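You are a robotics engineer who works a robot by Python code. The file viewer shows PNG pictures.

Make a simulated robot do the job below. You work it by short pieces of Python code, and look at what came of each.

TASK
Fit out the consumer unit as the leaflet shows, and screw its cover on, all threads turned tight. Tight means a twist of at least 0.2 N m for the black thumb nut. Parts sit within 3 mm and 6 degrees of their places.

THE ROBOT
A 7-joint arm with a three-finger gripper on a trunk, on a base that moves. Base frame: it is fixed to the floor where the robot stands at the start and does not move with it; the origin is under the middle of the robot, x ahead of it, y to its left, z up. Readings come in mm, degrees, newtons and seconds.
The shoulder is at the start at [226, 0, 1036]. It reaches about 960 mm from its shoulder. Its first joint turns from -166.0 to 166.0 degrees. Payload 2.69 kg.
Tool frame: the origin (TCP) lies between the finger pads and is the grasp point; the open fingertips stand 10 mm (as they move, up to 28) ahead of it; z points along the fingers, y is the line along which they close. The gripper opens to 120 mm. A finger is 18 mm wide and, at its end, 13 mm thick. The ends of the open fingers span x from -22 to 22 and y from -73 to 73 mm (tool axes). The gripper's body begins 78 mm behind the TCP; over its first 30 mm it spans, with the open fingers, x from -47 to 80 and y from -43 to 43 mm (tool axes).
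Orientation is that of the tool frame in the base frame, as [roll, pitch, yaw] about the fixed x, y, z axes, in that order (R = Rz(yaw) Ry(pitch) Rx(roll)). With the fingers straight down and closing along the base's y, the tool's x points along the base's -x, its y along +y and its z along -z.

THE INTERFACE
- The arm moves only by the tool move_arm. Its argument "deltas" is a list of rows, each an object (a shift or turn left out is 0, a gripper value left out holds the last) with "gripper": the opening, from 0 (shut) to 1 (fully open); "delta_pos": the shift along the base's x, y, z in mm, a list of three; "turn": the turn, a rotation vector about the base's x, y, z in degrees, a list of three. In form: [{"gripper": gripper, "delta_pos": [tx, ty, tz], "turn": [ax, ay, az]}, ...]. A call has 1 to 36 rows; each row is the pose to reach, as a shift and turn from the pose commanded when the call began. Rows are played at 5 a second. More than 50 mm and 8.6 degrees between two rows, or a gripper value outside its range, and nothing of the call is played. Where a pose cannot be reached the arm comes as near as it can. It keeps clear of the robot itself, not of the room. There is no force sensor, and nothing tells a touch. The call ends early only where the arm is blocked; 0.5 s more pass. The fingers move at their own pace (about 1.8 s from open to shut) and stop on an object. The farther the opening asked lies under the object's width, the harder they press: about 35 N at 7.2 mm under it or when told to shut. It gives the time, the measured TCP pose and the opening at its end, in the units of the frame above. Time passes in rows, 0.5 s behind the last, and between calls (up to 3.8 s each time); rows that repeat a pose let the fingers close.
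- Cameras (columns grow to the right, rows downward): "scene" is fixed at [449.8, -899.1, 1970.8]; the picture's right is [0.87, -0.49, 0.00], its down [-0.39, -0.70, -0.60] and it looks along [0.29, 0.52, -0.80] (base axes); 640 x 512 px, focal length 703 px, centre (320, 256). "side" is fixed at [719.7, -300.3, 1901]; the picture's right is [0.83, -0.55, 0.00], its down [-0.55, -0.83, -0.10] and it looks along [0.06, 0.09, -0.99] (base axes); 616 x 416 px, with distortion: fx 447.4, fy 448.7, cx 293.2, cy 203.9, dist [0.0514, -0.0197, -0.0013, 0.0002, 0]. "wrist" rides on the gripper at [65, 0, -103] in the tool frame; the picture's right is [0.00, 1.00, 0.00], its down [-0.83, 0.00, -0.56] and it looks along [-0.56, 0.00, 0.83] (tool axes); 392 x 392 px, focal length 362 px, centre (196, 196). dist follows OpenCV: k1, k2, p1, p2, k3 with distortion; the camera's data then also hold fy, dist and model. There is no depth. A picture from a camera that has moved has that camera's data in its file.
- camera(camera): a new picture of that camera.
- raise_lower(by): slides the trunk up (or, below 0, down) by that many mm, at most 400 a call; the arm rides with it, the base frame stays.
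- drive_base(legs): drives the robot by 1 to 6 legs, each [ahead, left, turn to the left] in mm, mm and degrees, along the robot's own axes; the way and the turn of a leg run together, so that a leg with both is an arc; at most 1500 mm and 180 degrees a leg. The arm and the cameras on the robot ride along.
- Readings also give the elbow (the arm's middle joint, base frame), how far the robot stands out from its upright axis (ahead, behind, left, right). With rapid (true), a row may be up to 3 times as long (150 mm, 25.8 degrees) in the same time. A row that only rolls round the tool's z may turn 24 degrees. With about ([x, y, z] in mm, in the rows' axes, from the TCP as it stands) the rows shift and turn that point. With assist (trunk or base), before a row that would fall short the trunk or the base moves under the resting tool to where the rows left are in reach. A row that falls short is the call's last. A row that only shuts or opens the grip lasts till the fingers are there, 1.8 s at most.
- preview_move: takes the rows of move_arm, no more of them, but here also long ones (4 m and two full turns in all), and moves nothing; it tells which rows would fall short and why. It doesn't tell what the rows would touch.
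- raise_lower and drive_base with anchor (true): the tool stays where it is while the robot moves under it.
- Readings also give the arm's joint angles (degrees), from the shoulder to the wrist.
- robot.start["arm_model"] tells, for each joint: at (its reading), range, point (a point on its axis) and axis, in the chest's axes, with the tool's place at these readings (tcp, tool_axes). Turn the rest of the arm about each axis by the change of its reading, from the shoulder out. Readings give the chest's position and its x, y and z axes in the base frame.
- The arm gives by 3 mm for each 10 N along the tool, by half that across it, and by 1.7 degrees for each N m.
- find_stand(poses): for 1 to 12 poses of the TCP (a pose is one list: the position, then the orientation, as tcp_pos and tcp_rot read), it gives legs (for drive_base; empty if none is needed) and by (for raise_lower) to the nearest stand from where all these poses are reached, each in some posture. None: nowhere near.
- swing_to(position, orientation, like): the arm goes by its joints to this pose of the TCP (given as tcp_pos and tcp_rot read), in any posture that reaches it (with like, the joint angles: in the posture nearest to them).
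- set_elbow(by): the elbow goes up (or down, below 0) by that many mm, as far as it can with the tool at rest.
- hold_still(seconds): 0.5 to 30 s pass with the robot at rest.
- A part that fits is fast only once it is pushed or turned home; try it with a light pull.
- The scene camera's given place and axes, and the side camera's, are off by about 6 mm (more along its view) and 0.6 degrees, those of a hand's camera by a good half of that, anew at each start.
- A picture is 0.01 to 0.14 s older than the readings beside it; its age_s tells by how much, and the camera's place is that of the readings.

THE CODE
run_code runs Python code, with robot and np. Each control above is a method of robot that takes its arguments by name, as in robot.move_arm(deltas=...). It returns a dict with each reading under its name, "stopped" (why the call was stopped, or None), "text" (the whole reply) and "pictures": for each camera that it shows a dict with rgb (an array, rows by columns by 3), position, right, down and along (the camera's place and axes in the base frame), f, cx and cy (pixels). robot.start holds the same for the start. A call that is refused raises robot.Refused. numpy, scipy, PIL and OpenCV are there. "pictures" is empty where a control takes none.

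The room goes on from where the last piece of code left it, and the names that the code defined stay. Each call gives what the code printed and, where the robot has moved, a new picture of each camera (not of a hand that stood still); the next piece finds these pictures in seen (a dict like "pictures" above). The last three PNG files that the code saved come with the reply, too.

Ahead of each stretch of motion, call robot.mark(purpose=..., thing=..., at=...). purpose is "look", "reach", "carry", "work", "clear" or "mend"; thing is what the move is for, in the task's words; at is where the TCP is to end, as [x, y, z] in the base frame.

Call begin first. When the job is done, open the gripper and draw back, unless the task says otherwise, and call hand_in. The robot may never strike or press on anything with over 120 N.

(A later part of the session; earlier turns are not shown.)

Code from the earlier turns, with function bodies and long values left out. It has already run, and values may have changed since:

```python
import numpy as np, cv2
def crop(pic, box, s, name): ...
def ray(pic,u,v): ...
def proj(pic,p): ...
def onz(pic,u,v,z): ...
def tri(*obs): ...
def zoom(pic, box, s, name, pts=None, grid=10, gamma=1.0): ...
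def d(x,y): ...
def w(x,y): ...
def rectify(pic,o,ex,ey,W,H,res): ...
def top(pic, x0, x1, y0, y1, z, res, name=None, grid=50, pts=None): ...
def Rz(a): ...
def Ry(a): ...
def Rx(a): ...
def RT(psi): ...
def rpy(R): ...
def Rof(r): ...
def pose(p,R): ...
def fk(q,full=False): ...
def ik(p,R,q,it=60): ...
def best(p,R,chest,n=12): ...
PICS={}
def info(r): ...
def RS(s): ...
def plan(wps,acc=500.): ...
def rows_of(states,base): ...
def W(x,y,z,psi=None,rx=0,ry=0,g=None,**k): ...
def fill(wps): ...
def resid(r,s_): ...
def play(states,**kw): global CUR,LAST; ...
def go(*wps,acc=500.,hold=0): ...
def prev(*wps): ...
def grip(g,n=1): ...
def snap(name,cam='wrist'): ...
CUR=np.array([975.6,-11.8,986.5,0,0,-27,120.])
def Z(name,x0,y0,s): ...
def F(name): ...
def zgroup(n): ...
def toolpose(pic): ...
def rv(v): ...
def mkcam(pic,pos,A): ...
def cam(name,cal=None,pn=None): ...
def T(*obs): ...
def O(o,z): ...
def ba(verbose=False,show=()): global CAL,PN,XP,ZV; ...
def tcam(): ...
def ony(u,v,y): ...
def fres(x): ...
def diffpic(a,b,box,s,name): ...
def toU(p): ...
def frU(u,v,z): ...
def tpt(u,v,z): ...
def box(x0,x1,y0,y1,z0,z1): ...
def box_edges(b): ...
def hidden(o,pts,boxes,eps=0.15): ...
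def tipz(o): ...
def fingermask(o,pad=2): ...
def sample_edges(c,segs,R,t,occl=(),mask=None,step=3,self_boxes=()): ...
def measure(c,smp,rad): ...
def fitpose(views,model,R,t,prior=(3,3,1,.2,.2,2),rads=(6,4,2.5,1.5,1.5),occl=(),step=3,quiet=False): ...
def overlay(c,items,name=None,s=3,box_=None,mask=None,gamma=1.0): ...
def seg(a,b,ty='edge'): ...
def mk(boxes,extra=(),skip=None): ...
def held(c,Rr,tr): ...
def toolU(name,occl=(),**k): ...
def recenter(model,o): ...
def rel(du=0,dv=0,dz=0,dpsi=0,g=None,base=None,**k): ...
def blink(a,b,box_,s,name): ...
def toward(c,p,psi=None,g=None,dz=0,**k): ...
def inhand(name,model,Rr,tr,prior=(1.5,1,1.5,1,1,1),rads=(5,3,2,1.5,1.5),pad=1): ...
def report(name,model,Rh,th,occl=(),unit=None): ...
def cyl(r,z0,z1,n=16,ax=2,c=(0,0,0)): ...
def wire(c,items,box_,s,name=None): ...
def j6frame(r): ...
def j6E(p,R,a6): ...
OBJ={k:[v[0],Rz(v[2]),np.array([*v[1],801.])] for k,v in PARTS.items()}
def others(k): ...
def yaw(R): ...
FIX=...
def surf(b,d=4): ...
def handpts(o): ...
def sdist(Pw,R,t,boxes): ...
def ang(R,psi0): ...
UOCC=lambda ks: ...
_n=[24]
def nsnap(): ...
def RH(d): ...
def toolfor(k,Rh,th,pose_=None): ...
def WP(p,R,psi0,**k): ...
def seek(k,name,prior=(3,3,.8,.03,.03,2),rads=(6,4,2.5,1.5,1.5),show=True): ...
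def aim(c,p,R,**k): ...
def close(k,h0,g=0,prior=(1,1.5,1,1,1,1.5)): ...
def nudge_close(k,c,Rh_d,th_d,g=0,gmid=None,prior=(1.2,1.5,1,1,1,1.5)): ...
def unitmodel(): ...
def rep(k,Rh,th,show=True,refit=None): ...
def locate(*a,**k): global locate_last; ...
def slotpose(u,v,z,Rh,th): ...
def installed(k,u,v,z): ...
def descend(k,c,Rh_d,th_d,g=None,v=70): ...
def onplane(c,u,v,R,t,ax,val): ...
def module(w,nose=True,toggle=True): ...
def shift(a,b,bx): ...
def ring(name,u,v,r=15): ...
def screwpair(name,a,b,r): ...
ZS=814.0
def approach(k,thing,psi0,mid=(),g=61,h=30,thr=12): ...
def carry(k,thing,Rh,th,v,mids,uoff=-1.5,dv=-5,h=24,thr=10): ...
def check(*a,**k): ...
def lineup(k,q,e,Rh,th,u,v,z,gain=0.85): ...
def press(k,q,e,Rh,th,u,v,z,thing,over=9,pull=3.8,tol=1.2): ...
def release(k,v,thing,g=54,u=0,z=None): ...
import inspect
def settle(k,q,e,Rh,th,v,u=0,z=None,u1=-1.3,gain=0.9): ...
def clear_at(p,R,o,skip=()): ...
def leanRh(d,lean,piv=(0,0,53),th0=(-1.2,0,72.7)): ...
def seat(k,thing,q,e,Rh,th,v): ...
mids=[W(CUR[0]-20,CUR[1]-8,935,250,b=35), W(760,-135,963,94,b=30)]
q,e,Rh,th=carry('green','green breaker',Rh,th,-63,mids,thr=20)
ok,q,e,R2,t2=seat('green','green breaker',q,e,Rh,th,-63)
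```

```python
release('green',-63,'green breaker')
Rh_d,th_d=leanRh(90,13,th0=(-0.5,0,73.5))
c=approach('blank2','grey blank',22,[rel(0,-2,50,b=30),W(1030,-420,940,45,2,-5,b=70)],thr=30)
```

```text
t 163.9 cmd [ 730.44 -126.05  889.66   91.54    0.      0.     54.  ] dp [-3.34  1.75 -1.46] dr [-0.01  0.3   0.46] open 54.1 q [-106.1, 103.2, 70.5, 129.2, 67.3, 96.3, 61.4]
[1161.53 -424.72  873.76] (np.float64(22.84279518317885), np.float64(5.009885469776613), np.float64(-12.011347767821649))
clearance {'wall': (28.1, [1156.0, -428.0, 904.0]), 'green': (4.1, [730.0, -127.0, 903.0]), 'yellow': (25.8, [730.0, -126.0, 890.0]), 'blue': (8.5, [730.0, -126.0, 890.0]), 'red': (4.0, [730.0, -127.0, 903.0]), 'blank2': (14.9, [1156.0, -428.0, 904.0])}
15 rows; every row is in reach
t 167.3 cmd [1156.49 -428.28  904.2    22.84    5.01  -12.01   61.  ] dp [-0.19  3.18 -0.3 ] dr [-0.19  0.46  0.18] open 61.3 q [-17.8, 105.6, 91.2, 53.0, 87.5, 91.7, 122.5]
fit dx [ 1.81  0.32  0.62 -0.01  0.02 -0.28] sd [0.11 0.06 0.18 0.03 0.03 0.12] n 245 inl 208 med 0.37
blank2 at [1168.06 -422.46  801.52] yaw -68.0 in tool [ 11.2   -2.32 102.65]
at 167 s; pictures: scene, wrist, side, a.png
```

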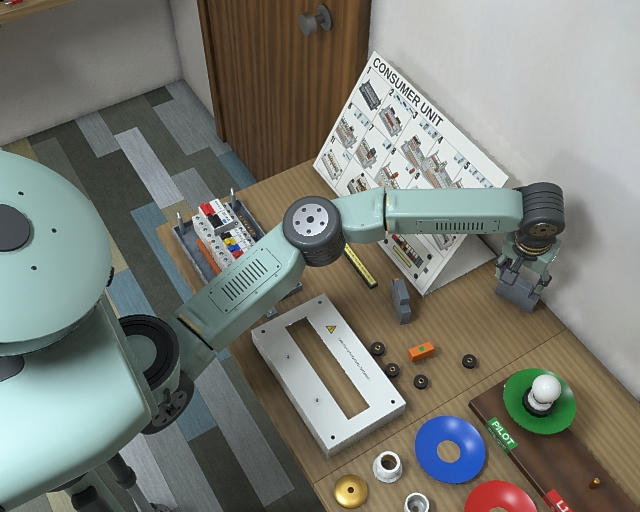

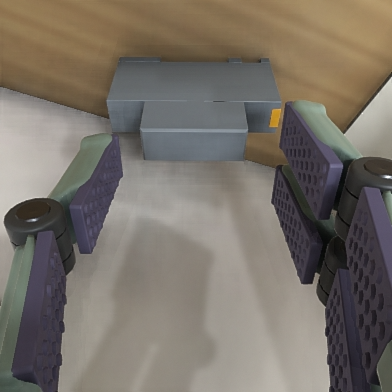

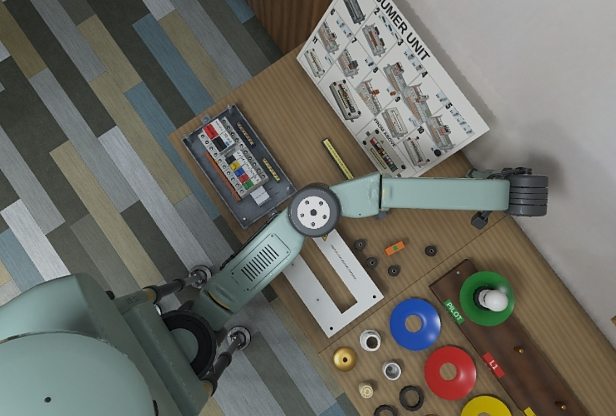

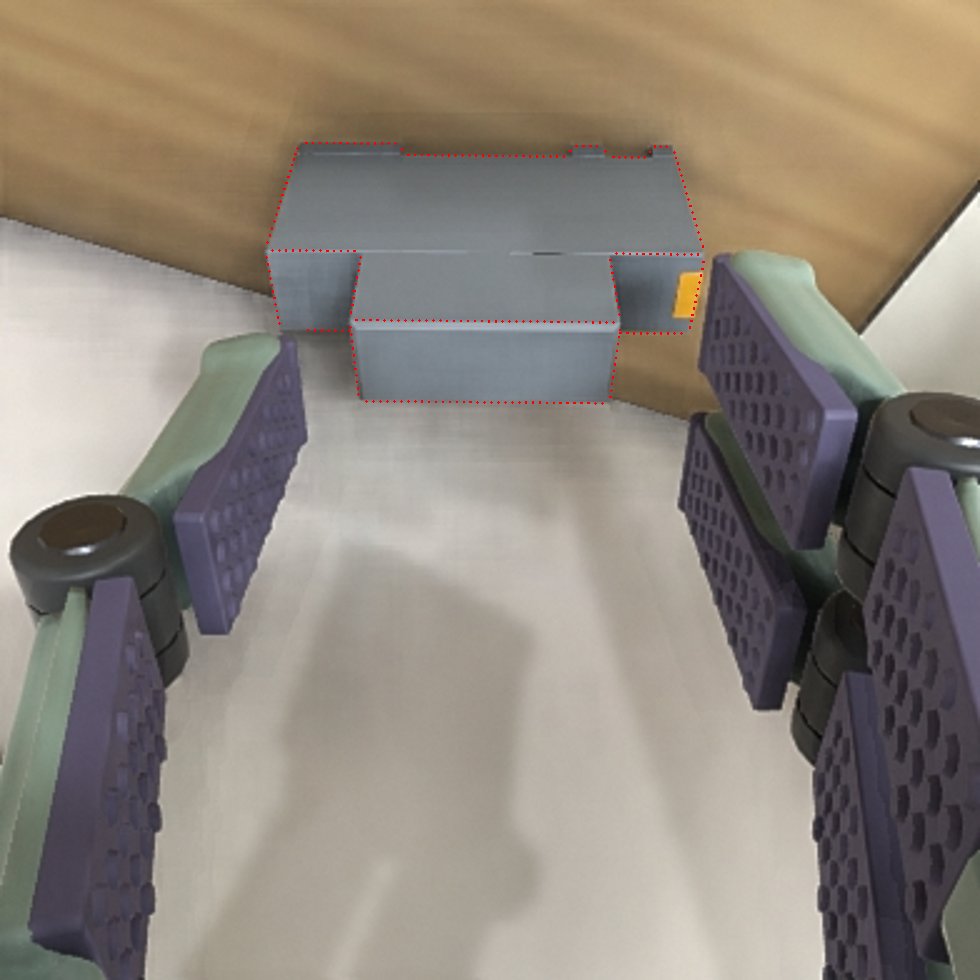

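```python
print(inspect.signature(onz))
n='w%d'%_n[0]
try:
    wp=[onz(c,p,801) for p in [(0,87),(105,118),(270,165)]]
except Exception as ex:
    wp=[onz(n,p,801) for p in [(0,87),(105,118),(270,165)]]
print(wp)
assert min(p[0] for p in wp)>1205
c,err=descend('blank2',c,Rh_d,th_d)
```

```text
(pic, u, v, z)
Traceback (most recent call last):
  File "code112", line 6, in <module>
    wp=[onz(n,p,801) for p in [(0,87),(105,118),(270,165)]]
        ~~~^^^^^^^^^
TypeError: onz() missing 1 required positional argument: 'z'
at 167 s; pictures: none, as the robot has not moved
```

```python
try:
    wp=[onz(n,*p,801) for p in [(0,87),(105,118),(270,165)]]
except Exception as ex:
    wp=[onz(c,*p,801) for p in [(0,87),(105,118),(270,165)]]
print(wp)
assert min(p[0] for p in wp)>1205
c,err=descend('blank2',c,Rh_d,th_d)
```

```text
[array([1218.82, -521.55,  801.  ]), array([1216.47, -461.68,  801.  ]), array([1210.62, -348.35,  801.  ])]
t 168.4 cmd [1163.18 -428.03  874.43   22.27    4.94  -12.02   61.  ] dp [-1.28  1.63  0.07] dr [-0.16  0.23  0.34] open 61.3 q [-17.8, 103.3, 92.3, 53.4, 88.7, 89.3, 122.5]
fit dx [-0.6  -1.13  0.01 -0.01  0.05 -0.19] sd [0.09 0.07 0.13 0.05 0.04 0.11] n 229 inl 204 med 0.17
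blank2 at [1167.45 -423.6   801.53] yaw -68.2 in tool [ 9.83 -0.31 72.07]
grasp error [-1.59 -0.31 -0.07]
at 168 s; pictures: scene, wrist, side, a.png
```

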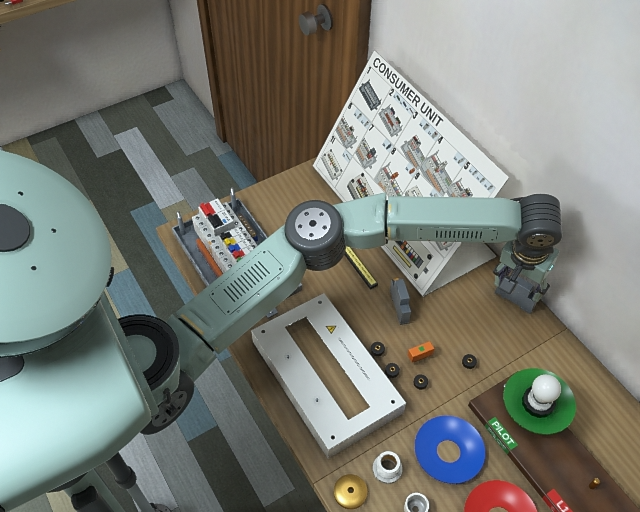

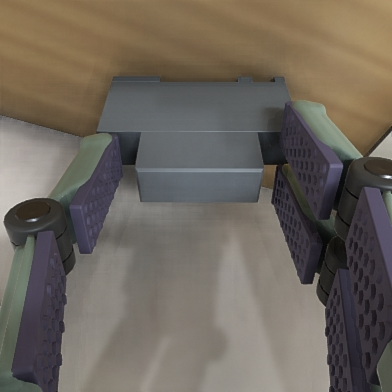

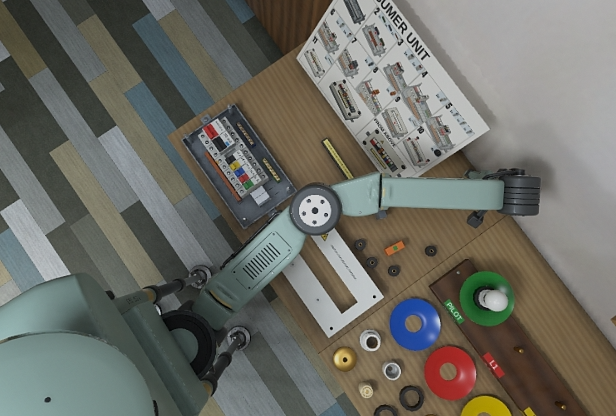

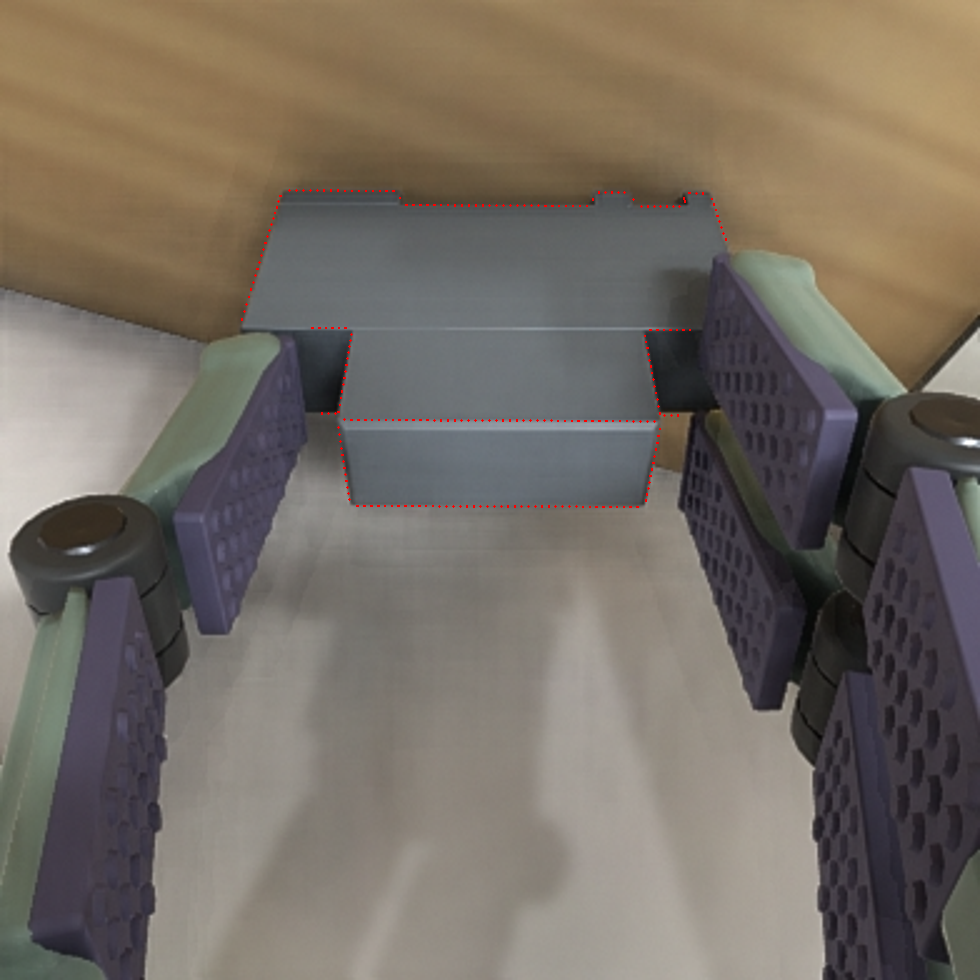

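```python
Rh,th=nudge_close('blank2',c,Rh_d,th_d,gmid=55,prior=(1.2,1,1,.3,.5,.7))
```

```text
t 169.5 cmd [1164.43 -427.79  874.83   21.89    4.89  -11.98    0.  ] dp [-0.53  1.99 -0.13] dr [-0.14  0.3   0.33] open 44.8 q [-17.5, 103.2, 92.4, 52.7, 88.7, 89.3, 123.2]
fit dx [ 0.24  0.17  0.13  0.01  0.03 -0.2 ] sd [0.07 0.1  0.23 0.22 0.1  0.12] n 179 inl 171 med 0.08
in hand [11.66 -0.23 72.27] [ 0.01  0.03 -0.2 ]
at 170 s; pictures: scene, wrist, side, a.png
```

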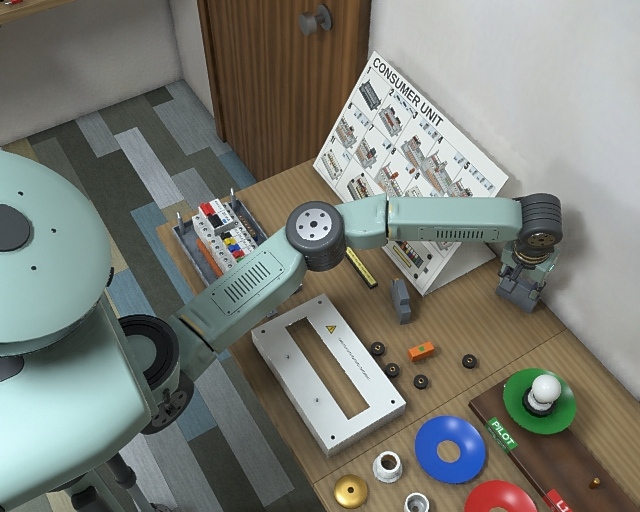

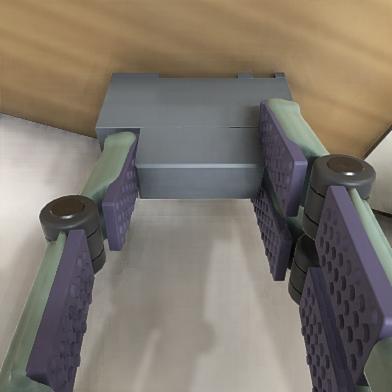

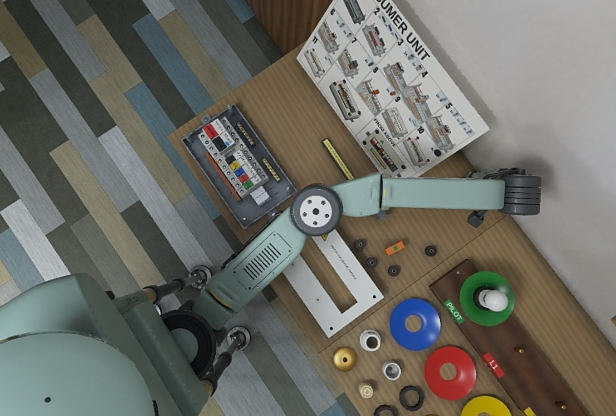

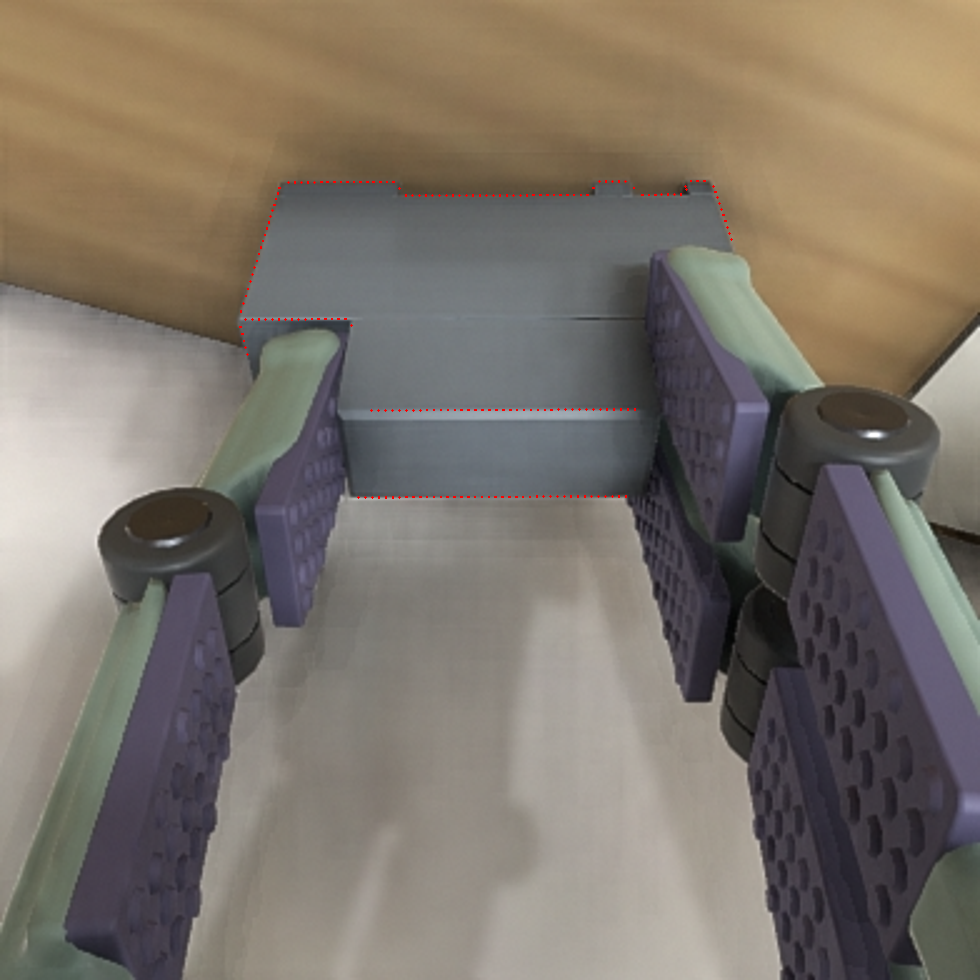

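```python
mids=[W(CUR[0]-30,CUR[1],925,24,5.2,-11.8,b=35),W(990,-390,966,48,9.5,-8.7,b=70),W(748,-165,966,90,13,0,b=25)]
q,e,Rh,th=carry('blank2','grey blank',Rh,th,-81,mids,thr=22)
```

```text
clearance {'wall': (20.0, [1164.0, -428.0, 875.0]), 'unit': (9.7, [745.0, -164.0, 954.0]), 'ebar': (19.4, [731.0, -153.0, 914.0]), 'green': (5.7, [731.0, -153.0, 914.0]), 'red': (14.4, [731.0, -153.0, 914.0]), 'bus': (14.6, [731.0, -153.0, 914.0])}
15 rows; every row is in reach
t 173.0 cmd [ 731.29 -152.63  913.54   91.49   13.02    0.46    0.  ] dp [-1.89  1.33  0.36] dr [-0.22 -0.21 -0.08] open 44.8 q [-98.5, 106.4, 64.9, 134.3, 70.4, 103.9, 49.3]
fit dx [-0.08 -0.2   0.25  0.06  0.09  0.06] sd [0.08 0.09 0.2  0.17 0.1  0.11] n 161 inl 142 med 0.09
in hand [11.59 -0.43 72.52] [0.06 0.09 0.06]
fit dx [-0.6   0.86  1.05  0.01  0.06  0.02] sd [0.13 0.09 0.1  0.04 0.06 0.04] n 647 inl 553 med 0.31
tool in unit [ -1.47 -91.44 912.76] psi,ry,rx [ 89.62 -12.78  -0.14] | reading [ -2.03 -90.57 913.82]
PART in unit [ -0.83 -86.71 839.48] yaw,ry,rx [-0.29 -0.24 -0.34]
at 173 s; pictures: scene, wrist, side, a.png
```

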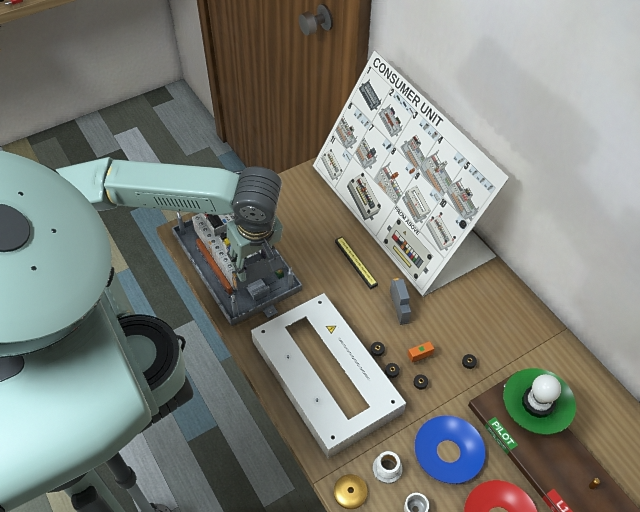

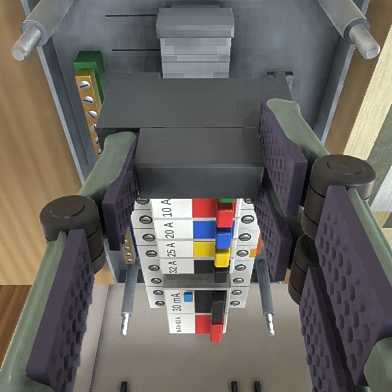

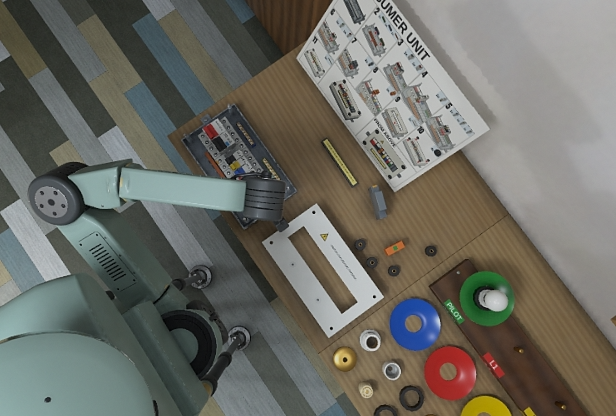

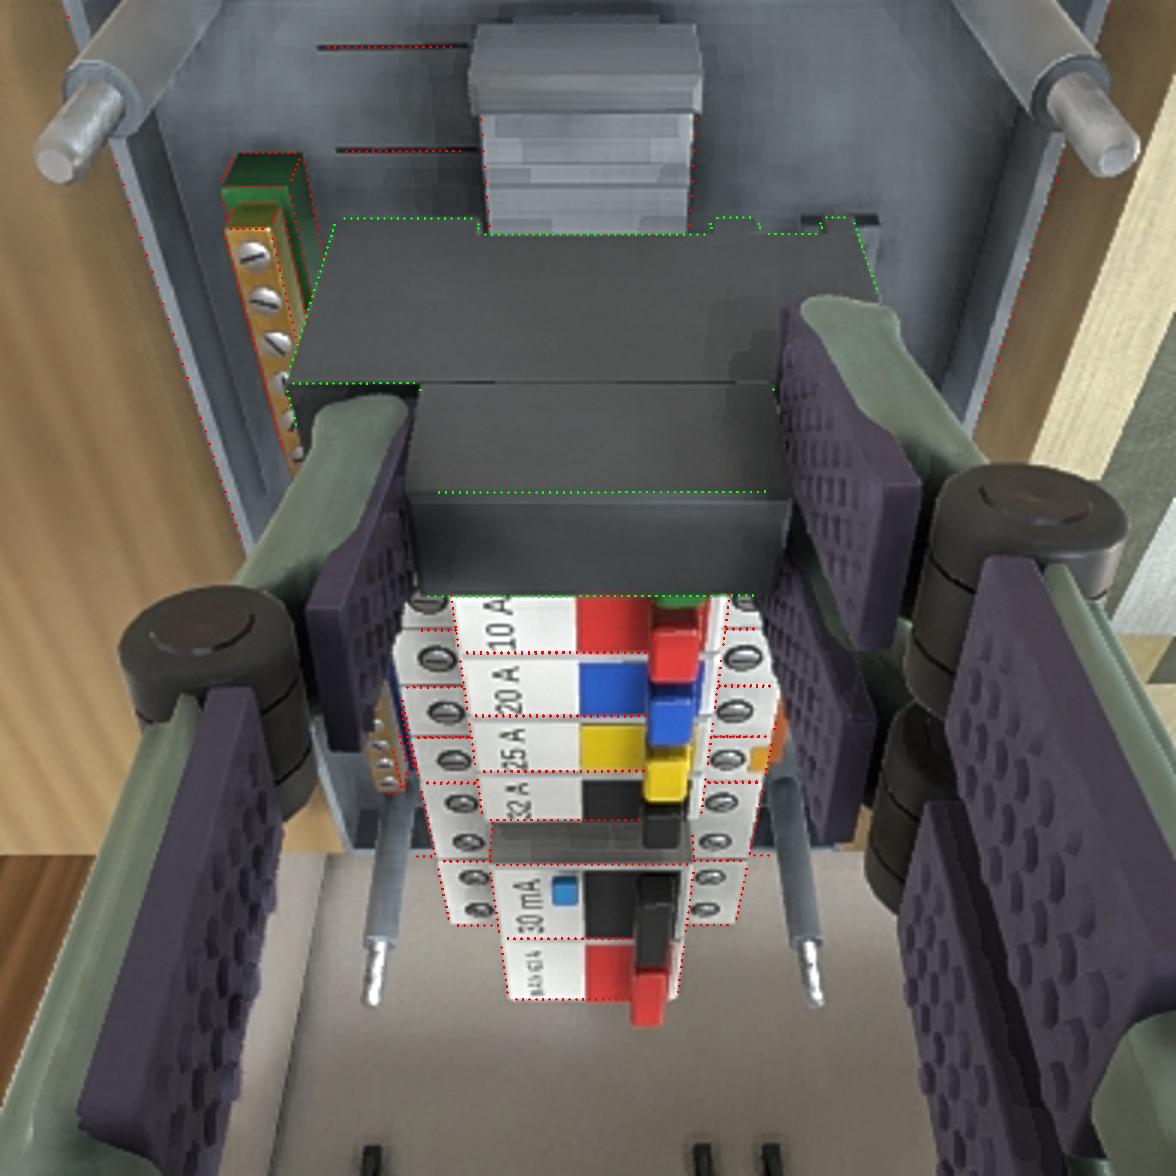

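```python
ok,q,e,R2,t2=seat('blank2','grey blank',q,e,Rh,th,-81); print(ok)
```

```text
t 173.9 cmd [ 731.74 -147.3   899.06   91.67   13.02    0.46    0.  ] dp [-1.84  0.2  -0.46] dr [-0.22 -0.08  0.17] open 44.8 q [-100.4, 108.6, 68.6, 135.2, 71.7, 99.2, 50.4]
fit dx [-0.25 -0.28  1.98  0.05  0.12 -0.02] sd [0.1  0.07 0.08 0.04 0.05 0.04] n 740 inl 604 med 0.35
tool in unit [ -0.66 -86.12 896.5 ] psi,ry,rx [ 90.07 -12.71  -0.2 ] | reading [ -0.93 -86.4  898.48]
PART in unit [  0.02 -81.48 823.21] yaw,ry,rx [ 0.15 -0.3  -0.41]
t 175.2 cmd [ 731.7  -146.83  880.85   91.59   13.02    0.46    0.  ] dp [-1.5  -0.87  6.65] dr [ 0.29 -0.37  0.38] open 44.8 q [-100.2, 108.2, 70.3, 136.2, 73.6, 98.4, 49.6]
fit dx [ 0.04 -0.24 -0.34 -0.13 -0.1  -0.17] sd [0.09 0.09 0.2  0.23 0.12 0.12] n 141 inl 122 med 0.14
in hand [11.63 -0.67 72.18] [-0.13 -0.1  -0.17]
fit dx [-0.56  0.02  1.61  0.02  0.06 -0.01] sd [0.1  0.07 0.07 0.03 0.06 0.04] n 770 inl 667 med 0.30
tool in unit [ -0.28 -86.11 886.05] psi,ry,rx [ 90.24 -13.31  -0.39] | reading [ -0.84 -86.07 887.66]
PART in unit [  0.86 -80.81 813.14] yaw,ry,rx [ 0.47 -0.39  0.29]
t 175.9 cmd [ 731.7  -146.83  893.65   91.59   13.02    0.46    0.  ] dp [-1.4  -0.37 -6.15] dr [-0.42 -0.1   0.25] open 44.8 q [-100.4, 108.0, 69.9, 135.9, 73.0, 98.5, 50.1]
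fit dx [-0.52 -0.1   1.35  0.03  0.12  0.04] sd [0.09 0.07 0.07 0.03 0.05 0.04] n 762 inl 629 med 0.33
tool in unit [ -0.34 -85.28 886.08] psi,ry,rx [ 90.06 -12.42  -0.09] | reading [ -0.86 -85.36 887.42]
PART in unit [  0.44 -81.11 813.09] yaw,ry,rx [ 0.36 -0.1  -0.59]
rise under pull -0.05
True
at 176 s; pictures: scene, wrist, side, a.png
```

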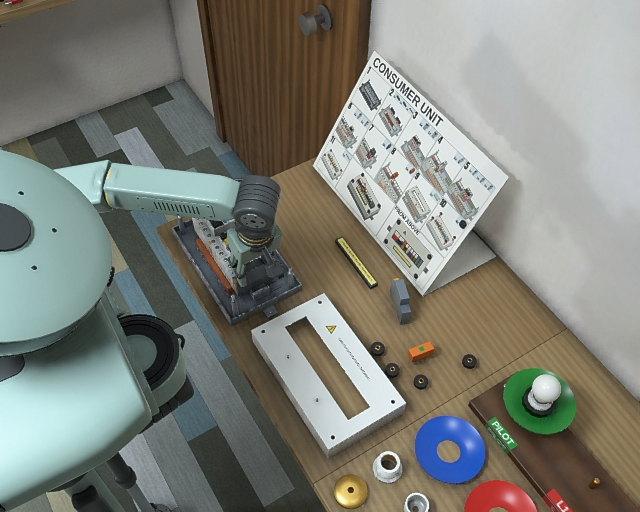

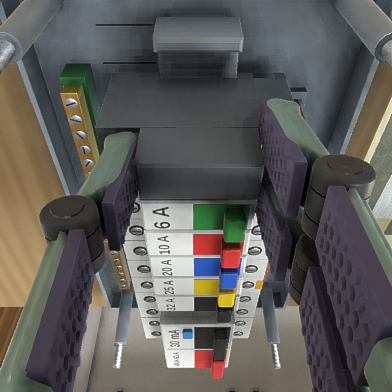

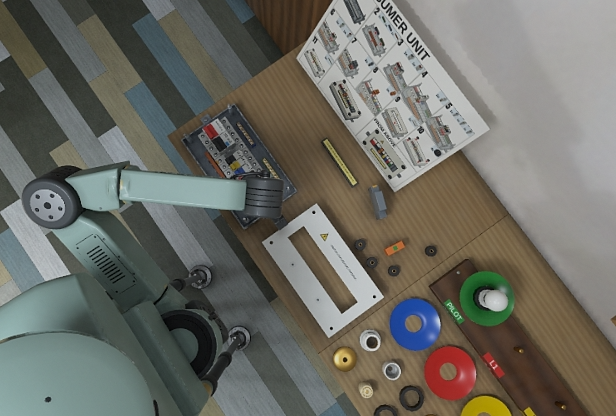

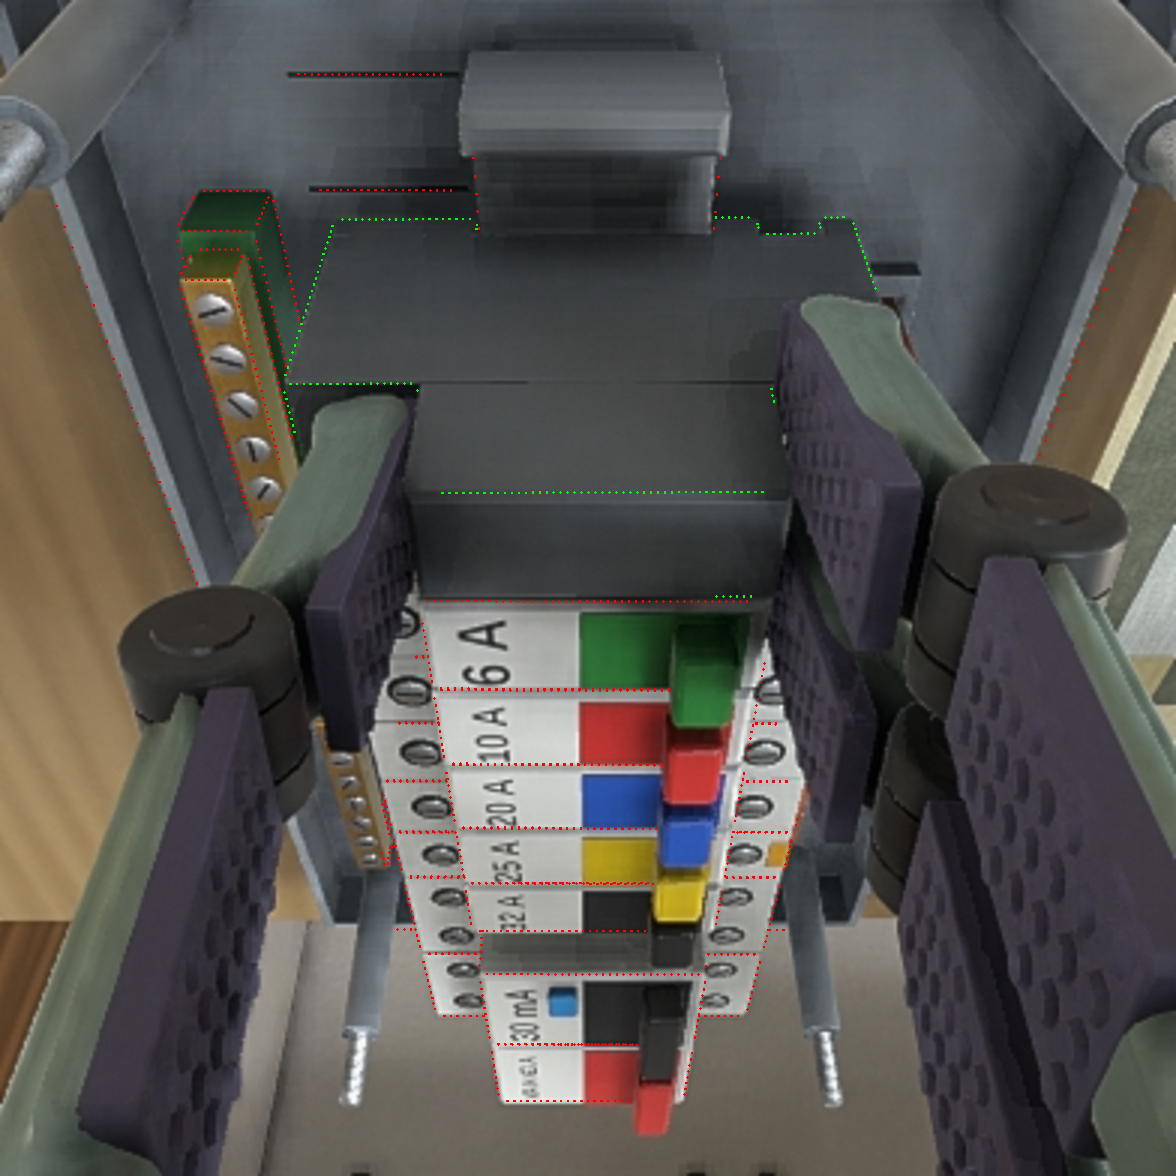

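```python
release('blank2',-81,'grey blank')
Rh_d=RH(90); th_d=np.array([-1.2,0,73.0])
c=approach('blank1','grey blank',-18,[rel(0,-6,50,b=30)],thr=25)
```

```text
t 176.7 cmd [ 731.7  -146.83  890.35   91.59   13.02    0.46   54.  ] dp [-0.9   2.73 -0.65] dr [-0.52 -0.2   0.22] open 53.9 q [-100.7, 107.8, 69.9, 135.6, 73.2, 98.6, 50.7]
[ 957.71 -321.89  873.96] (np.float64(-18.385361334357015), np.float64(6.889657540439568e-05), np.float64(-5.7576901930276334e-05))
clearance {'unit': (20.5, [732.0, -147.0, 890.0]), 'green': (3.5, [732.0, -147.0, 895.0]), 'blue': (23.2, [732.0, -147.0, 890.0]), 'red': (6.1, [732.0, -147.0, 890.0]), 'blank2': (3.6, [732.0, -148.0, 899.0]), 'blank1': (16.6, [959.0, -323.0, 905.0])}
17 rows; every row is in reach
t 180.8 cmd [ 958.91 -322.89  905.16  -18.39    0.     -0.     61.  ] dp [-3.51  1.69 -2.56] dr [-0.1   0.35  0.09] open 60.6 q [-52.3, 101.1, 75.8, 98.5, 76.2, 102.3, 149.2]
fit dx [-0.63 -0.58 -0.6   0.    0.   -0.24] sd [0.09 0.07 0.22 0.03 0.03 0.1 ] n 209 inl 200 med 0.15
blank1 at [ 958.22 -322.85  800.35] yaw -108.6 in tool [ -4.19  -0.2  102.24]
at 181 s; pictures: scene, wrist, side, a.png
```

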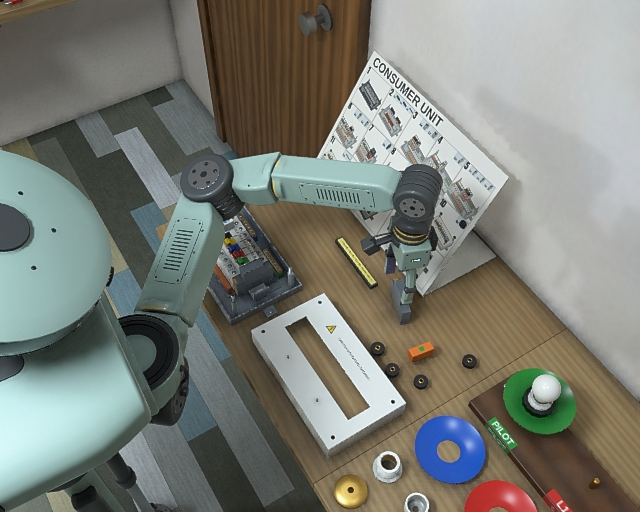

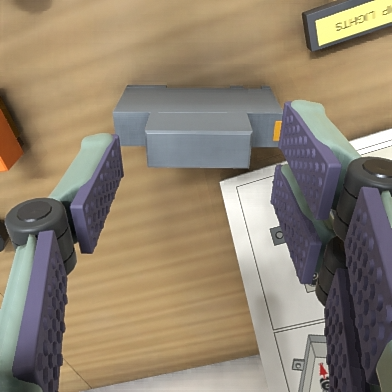

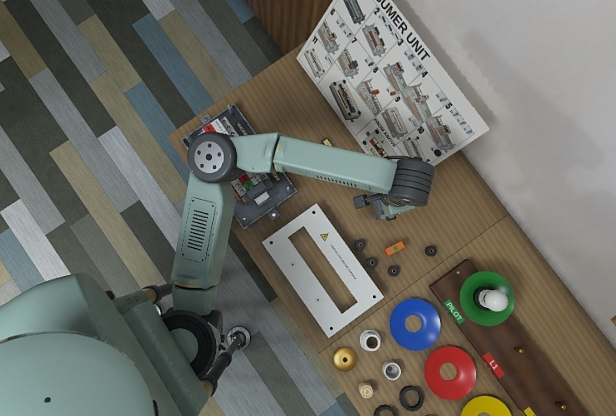

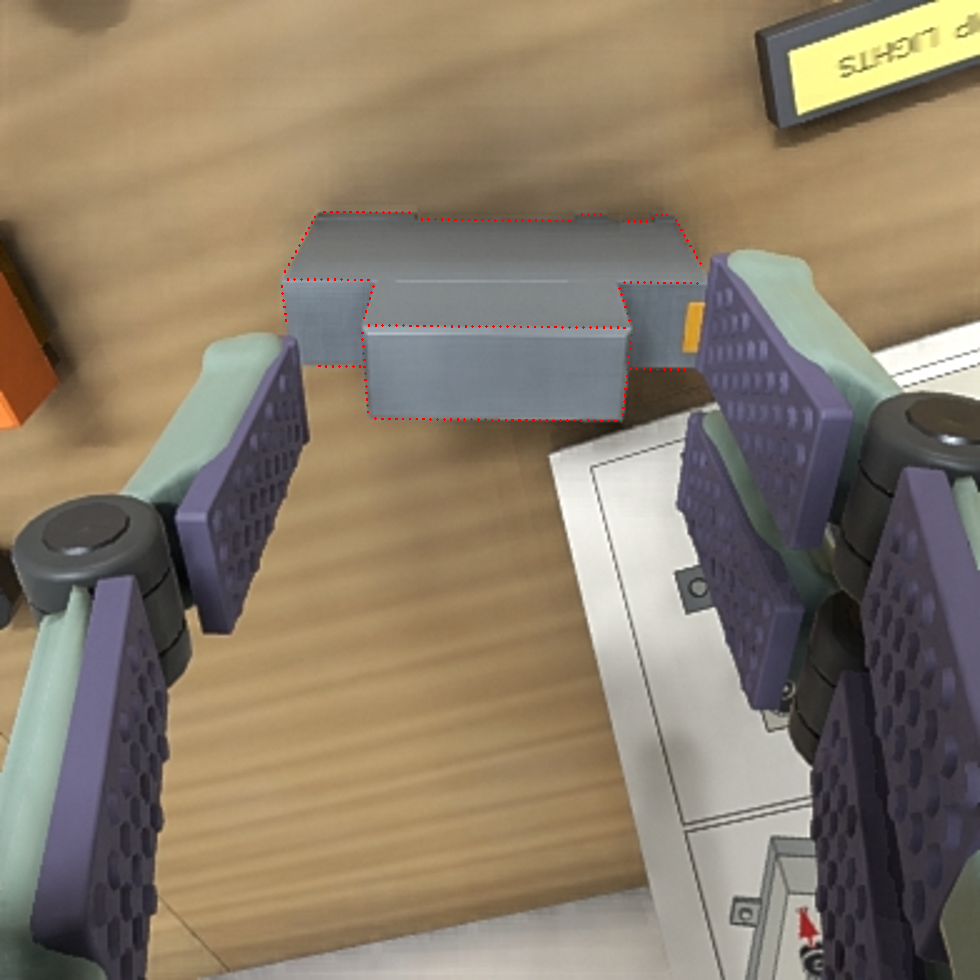

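```python
N_B1_HOVER='w%d'%_n[0]
c,err=descend('blank1',c,Rh_d,th_d)
if np.abs(err).max()<2.5:
    Rh,th=nudge_close('blank1',c,Rh_d,th_d,gmid=55,prior=(1.2,1,1,.3,.3,.7))
```

```text
t 181.9 cmd [ 960.96 -324.16  875.9   -18.85    0.      0.     61.  ] dp [-4.16  2.06 -0.4 ] dr [0.12 0.06 0.25] open 60.6 q [-52.6, 99.1, 78.1, 100.1, 78.8, 100.0, 149.1]
fit dx [0.31 0.38 0.77 0.02 0.02 0.01] sd [0.08 0.07 0.17 0.05 0.04 0.1 ] n 214 inl 198 med 0.19
blank1 at [ 958.54 -322.47  801.12] yaw -108.6 in tool [-1.47 -0.65 74.08]
grasp error [-0.27 -0.65  1.08]
t 183.0 cmd [ 960.95 -324.78  874.81  -19.03    0.02    0.02    0.  ] dp [-1.45  1.38 -0.11] dr [0.14 0.14 0.33] open 44.8 q [-52.3, 99.0, 78.3, 100.0, 78.9, 100.0, 149.1]
fit dx [ 1.64  0.33 -1.89 -0.04  1.15 -0.09] sd [0.19 0.17 0.56 0.25 0.12 0.15] n 111 inl 108 med 0.09
in hand [ 0.44 -0.07 71.11] [-0.04  1.15 -0.09]
at 183 s; pictures: scene, wrist, side, a.png
```

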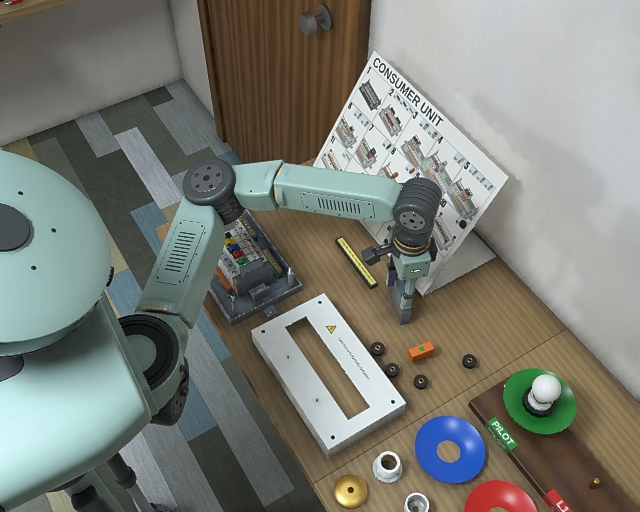

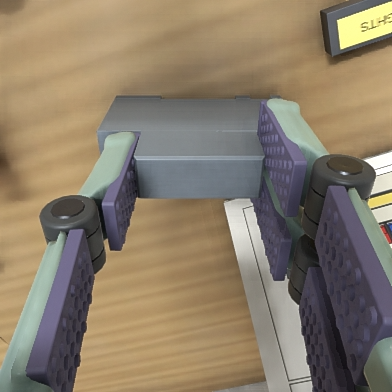

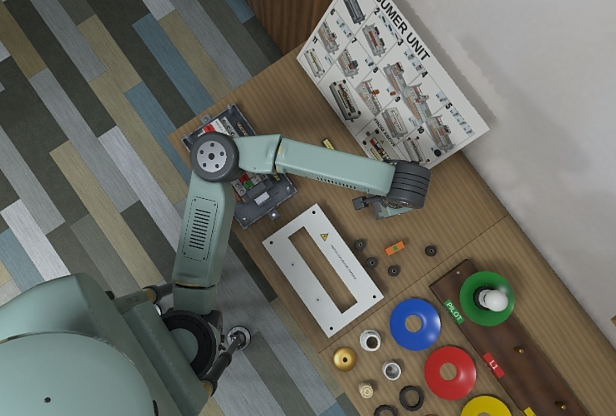

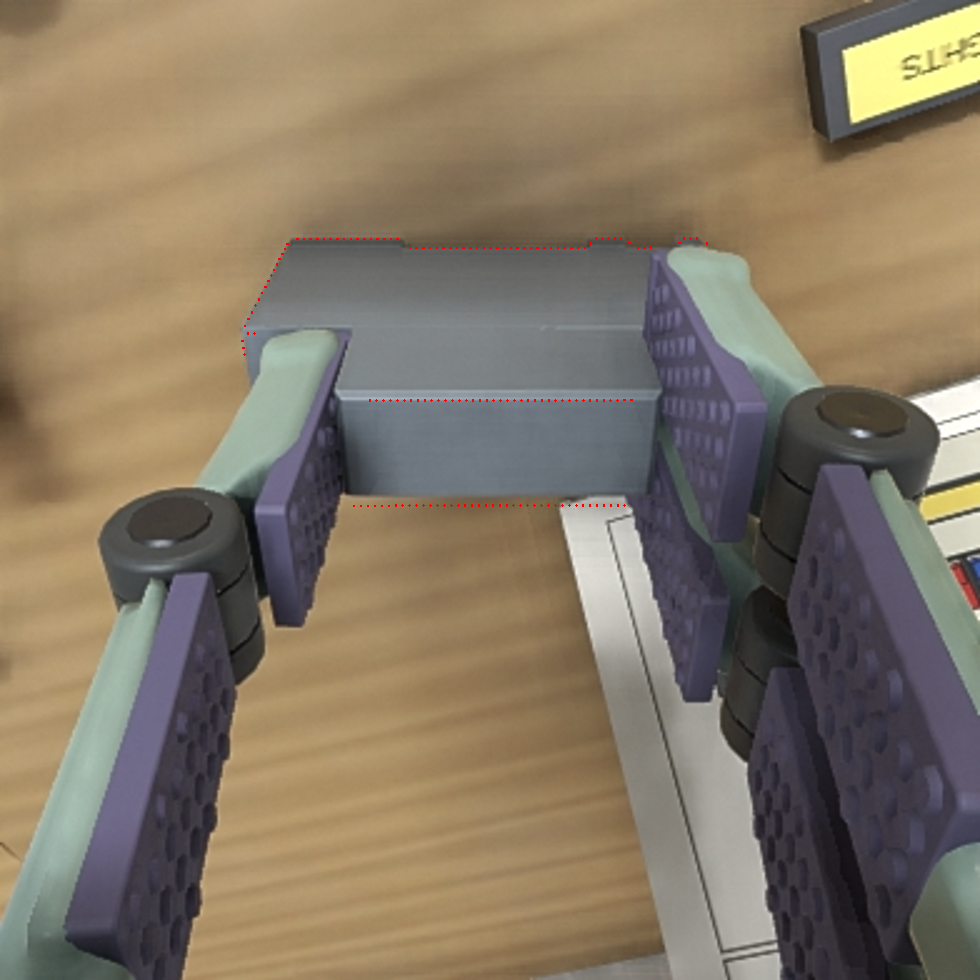

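```python
n='w%d'%_n[0]
Rh,th=inhand(n,OBJ['blank1'][0],Rh_d,np.array([0.0,-0.1,73.2]),prior=(1.2,1,1,.3,.3,.7))
c=tcam(); c['rgb']=PICS[n]['rgb']; overlay(c,[(OBJ['blank1'][0],Rh,th)],'a.png',s=2.5,mask=fingermask(PICS[n]['open'],0))
```

```text
fit dx [-0.2  -0.18 -0.4   0.01 -0.02 -0.1 ] sd [0.12 0.15 0.33 0.24 0.09 0.14] n 143 inl 139 med 0.07
in hand [-0.2  -0.28 72.8 ] [ 0.01 -0.02 -0.1 ]
at 183 s; pictures: a.png
```

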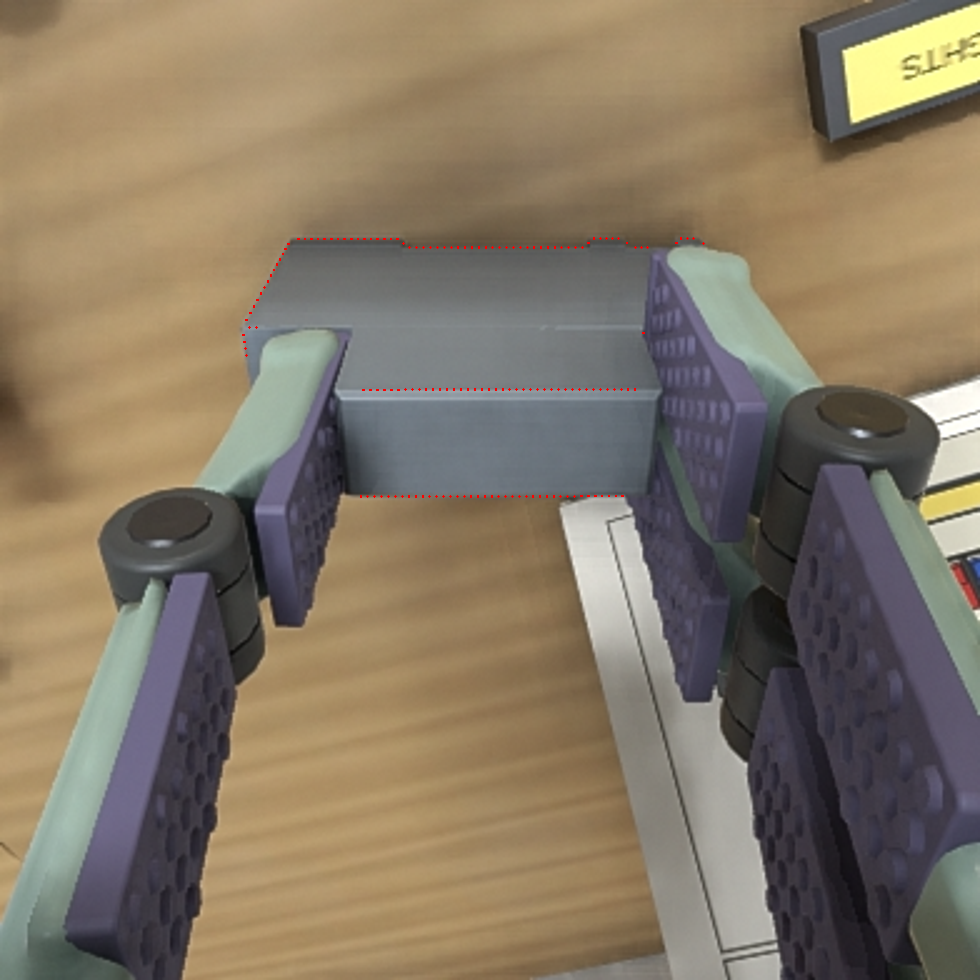

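```python
mids=[W(CUR[0]-15,CUR[1]+8,935,-8,b=40), W(775,-190,970,85,b=30), W(734,-168,962,91,b=15)]
q,e,Rh,th=carry('blank1','grey blank',Rh,th,-99,mids,h=28,dv=-4.5,thr=20)
```

```text
clearance {'unit': (10.2, [741.0, -171.0, 955.0]), 'blank2': (5.9, [732.0, -165.0, 917.0]), 'green': (14.0, [732.0, -165.0, 917.0])}
18 rows; every row is in reach
t 187.1 cmd [ 731.65 -165.37  917.3    91.65    0.      0.      0.  ] dp [-2.95 -0.93 -2.1 ] dr [ 0.   -0.1   0.15] open 44.8 q [-103.3, 106.7, 65.8, 131.1, 61.5, 96.0, 55.1]
fit dx [ 0.26 -0.09  0.05 -0.03  0.05  0.13] sd [0.12 0.14 0.33 0.18 0.13 0.14] n 116 inl 99 med 0.18
in hand [ 0.06 -0.37 72.85] [-0.03  0.05  0.13]
fit dx [ 0.2  -1.18  1.34 -0.14  0.08  0.03] sd [0.11 0.05 0.08 0.03 0.05 0.03] n 825 inl 629 med 0.29
tool in unit [  -2.74 -104.64  912.97] psi,ry,rx [90.02 -0.14 -0.2 ] | reading [  -2.59 -105.83  914.31]
PART in unit [  -2.12 -104.52  840.13] yaw,ry,rx [-0.01 -0.17  0.11]
at 187 s; pictures: scene, wrist, side, a.png
```

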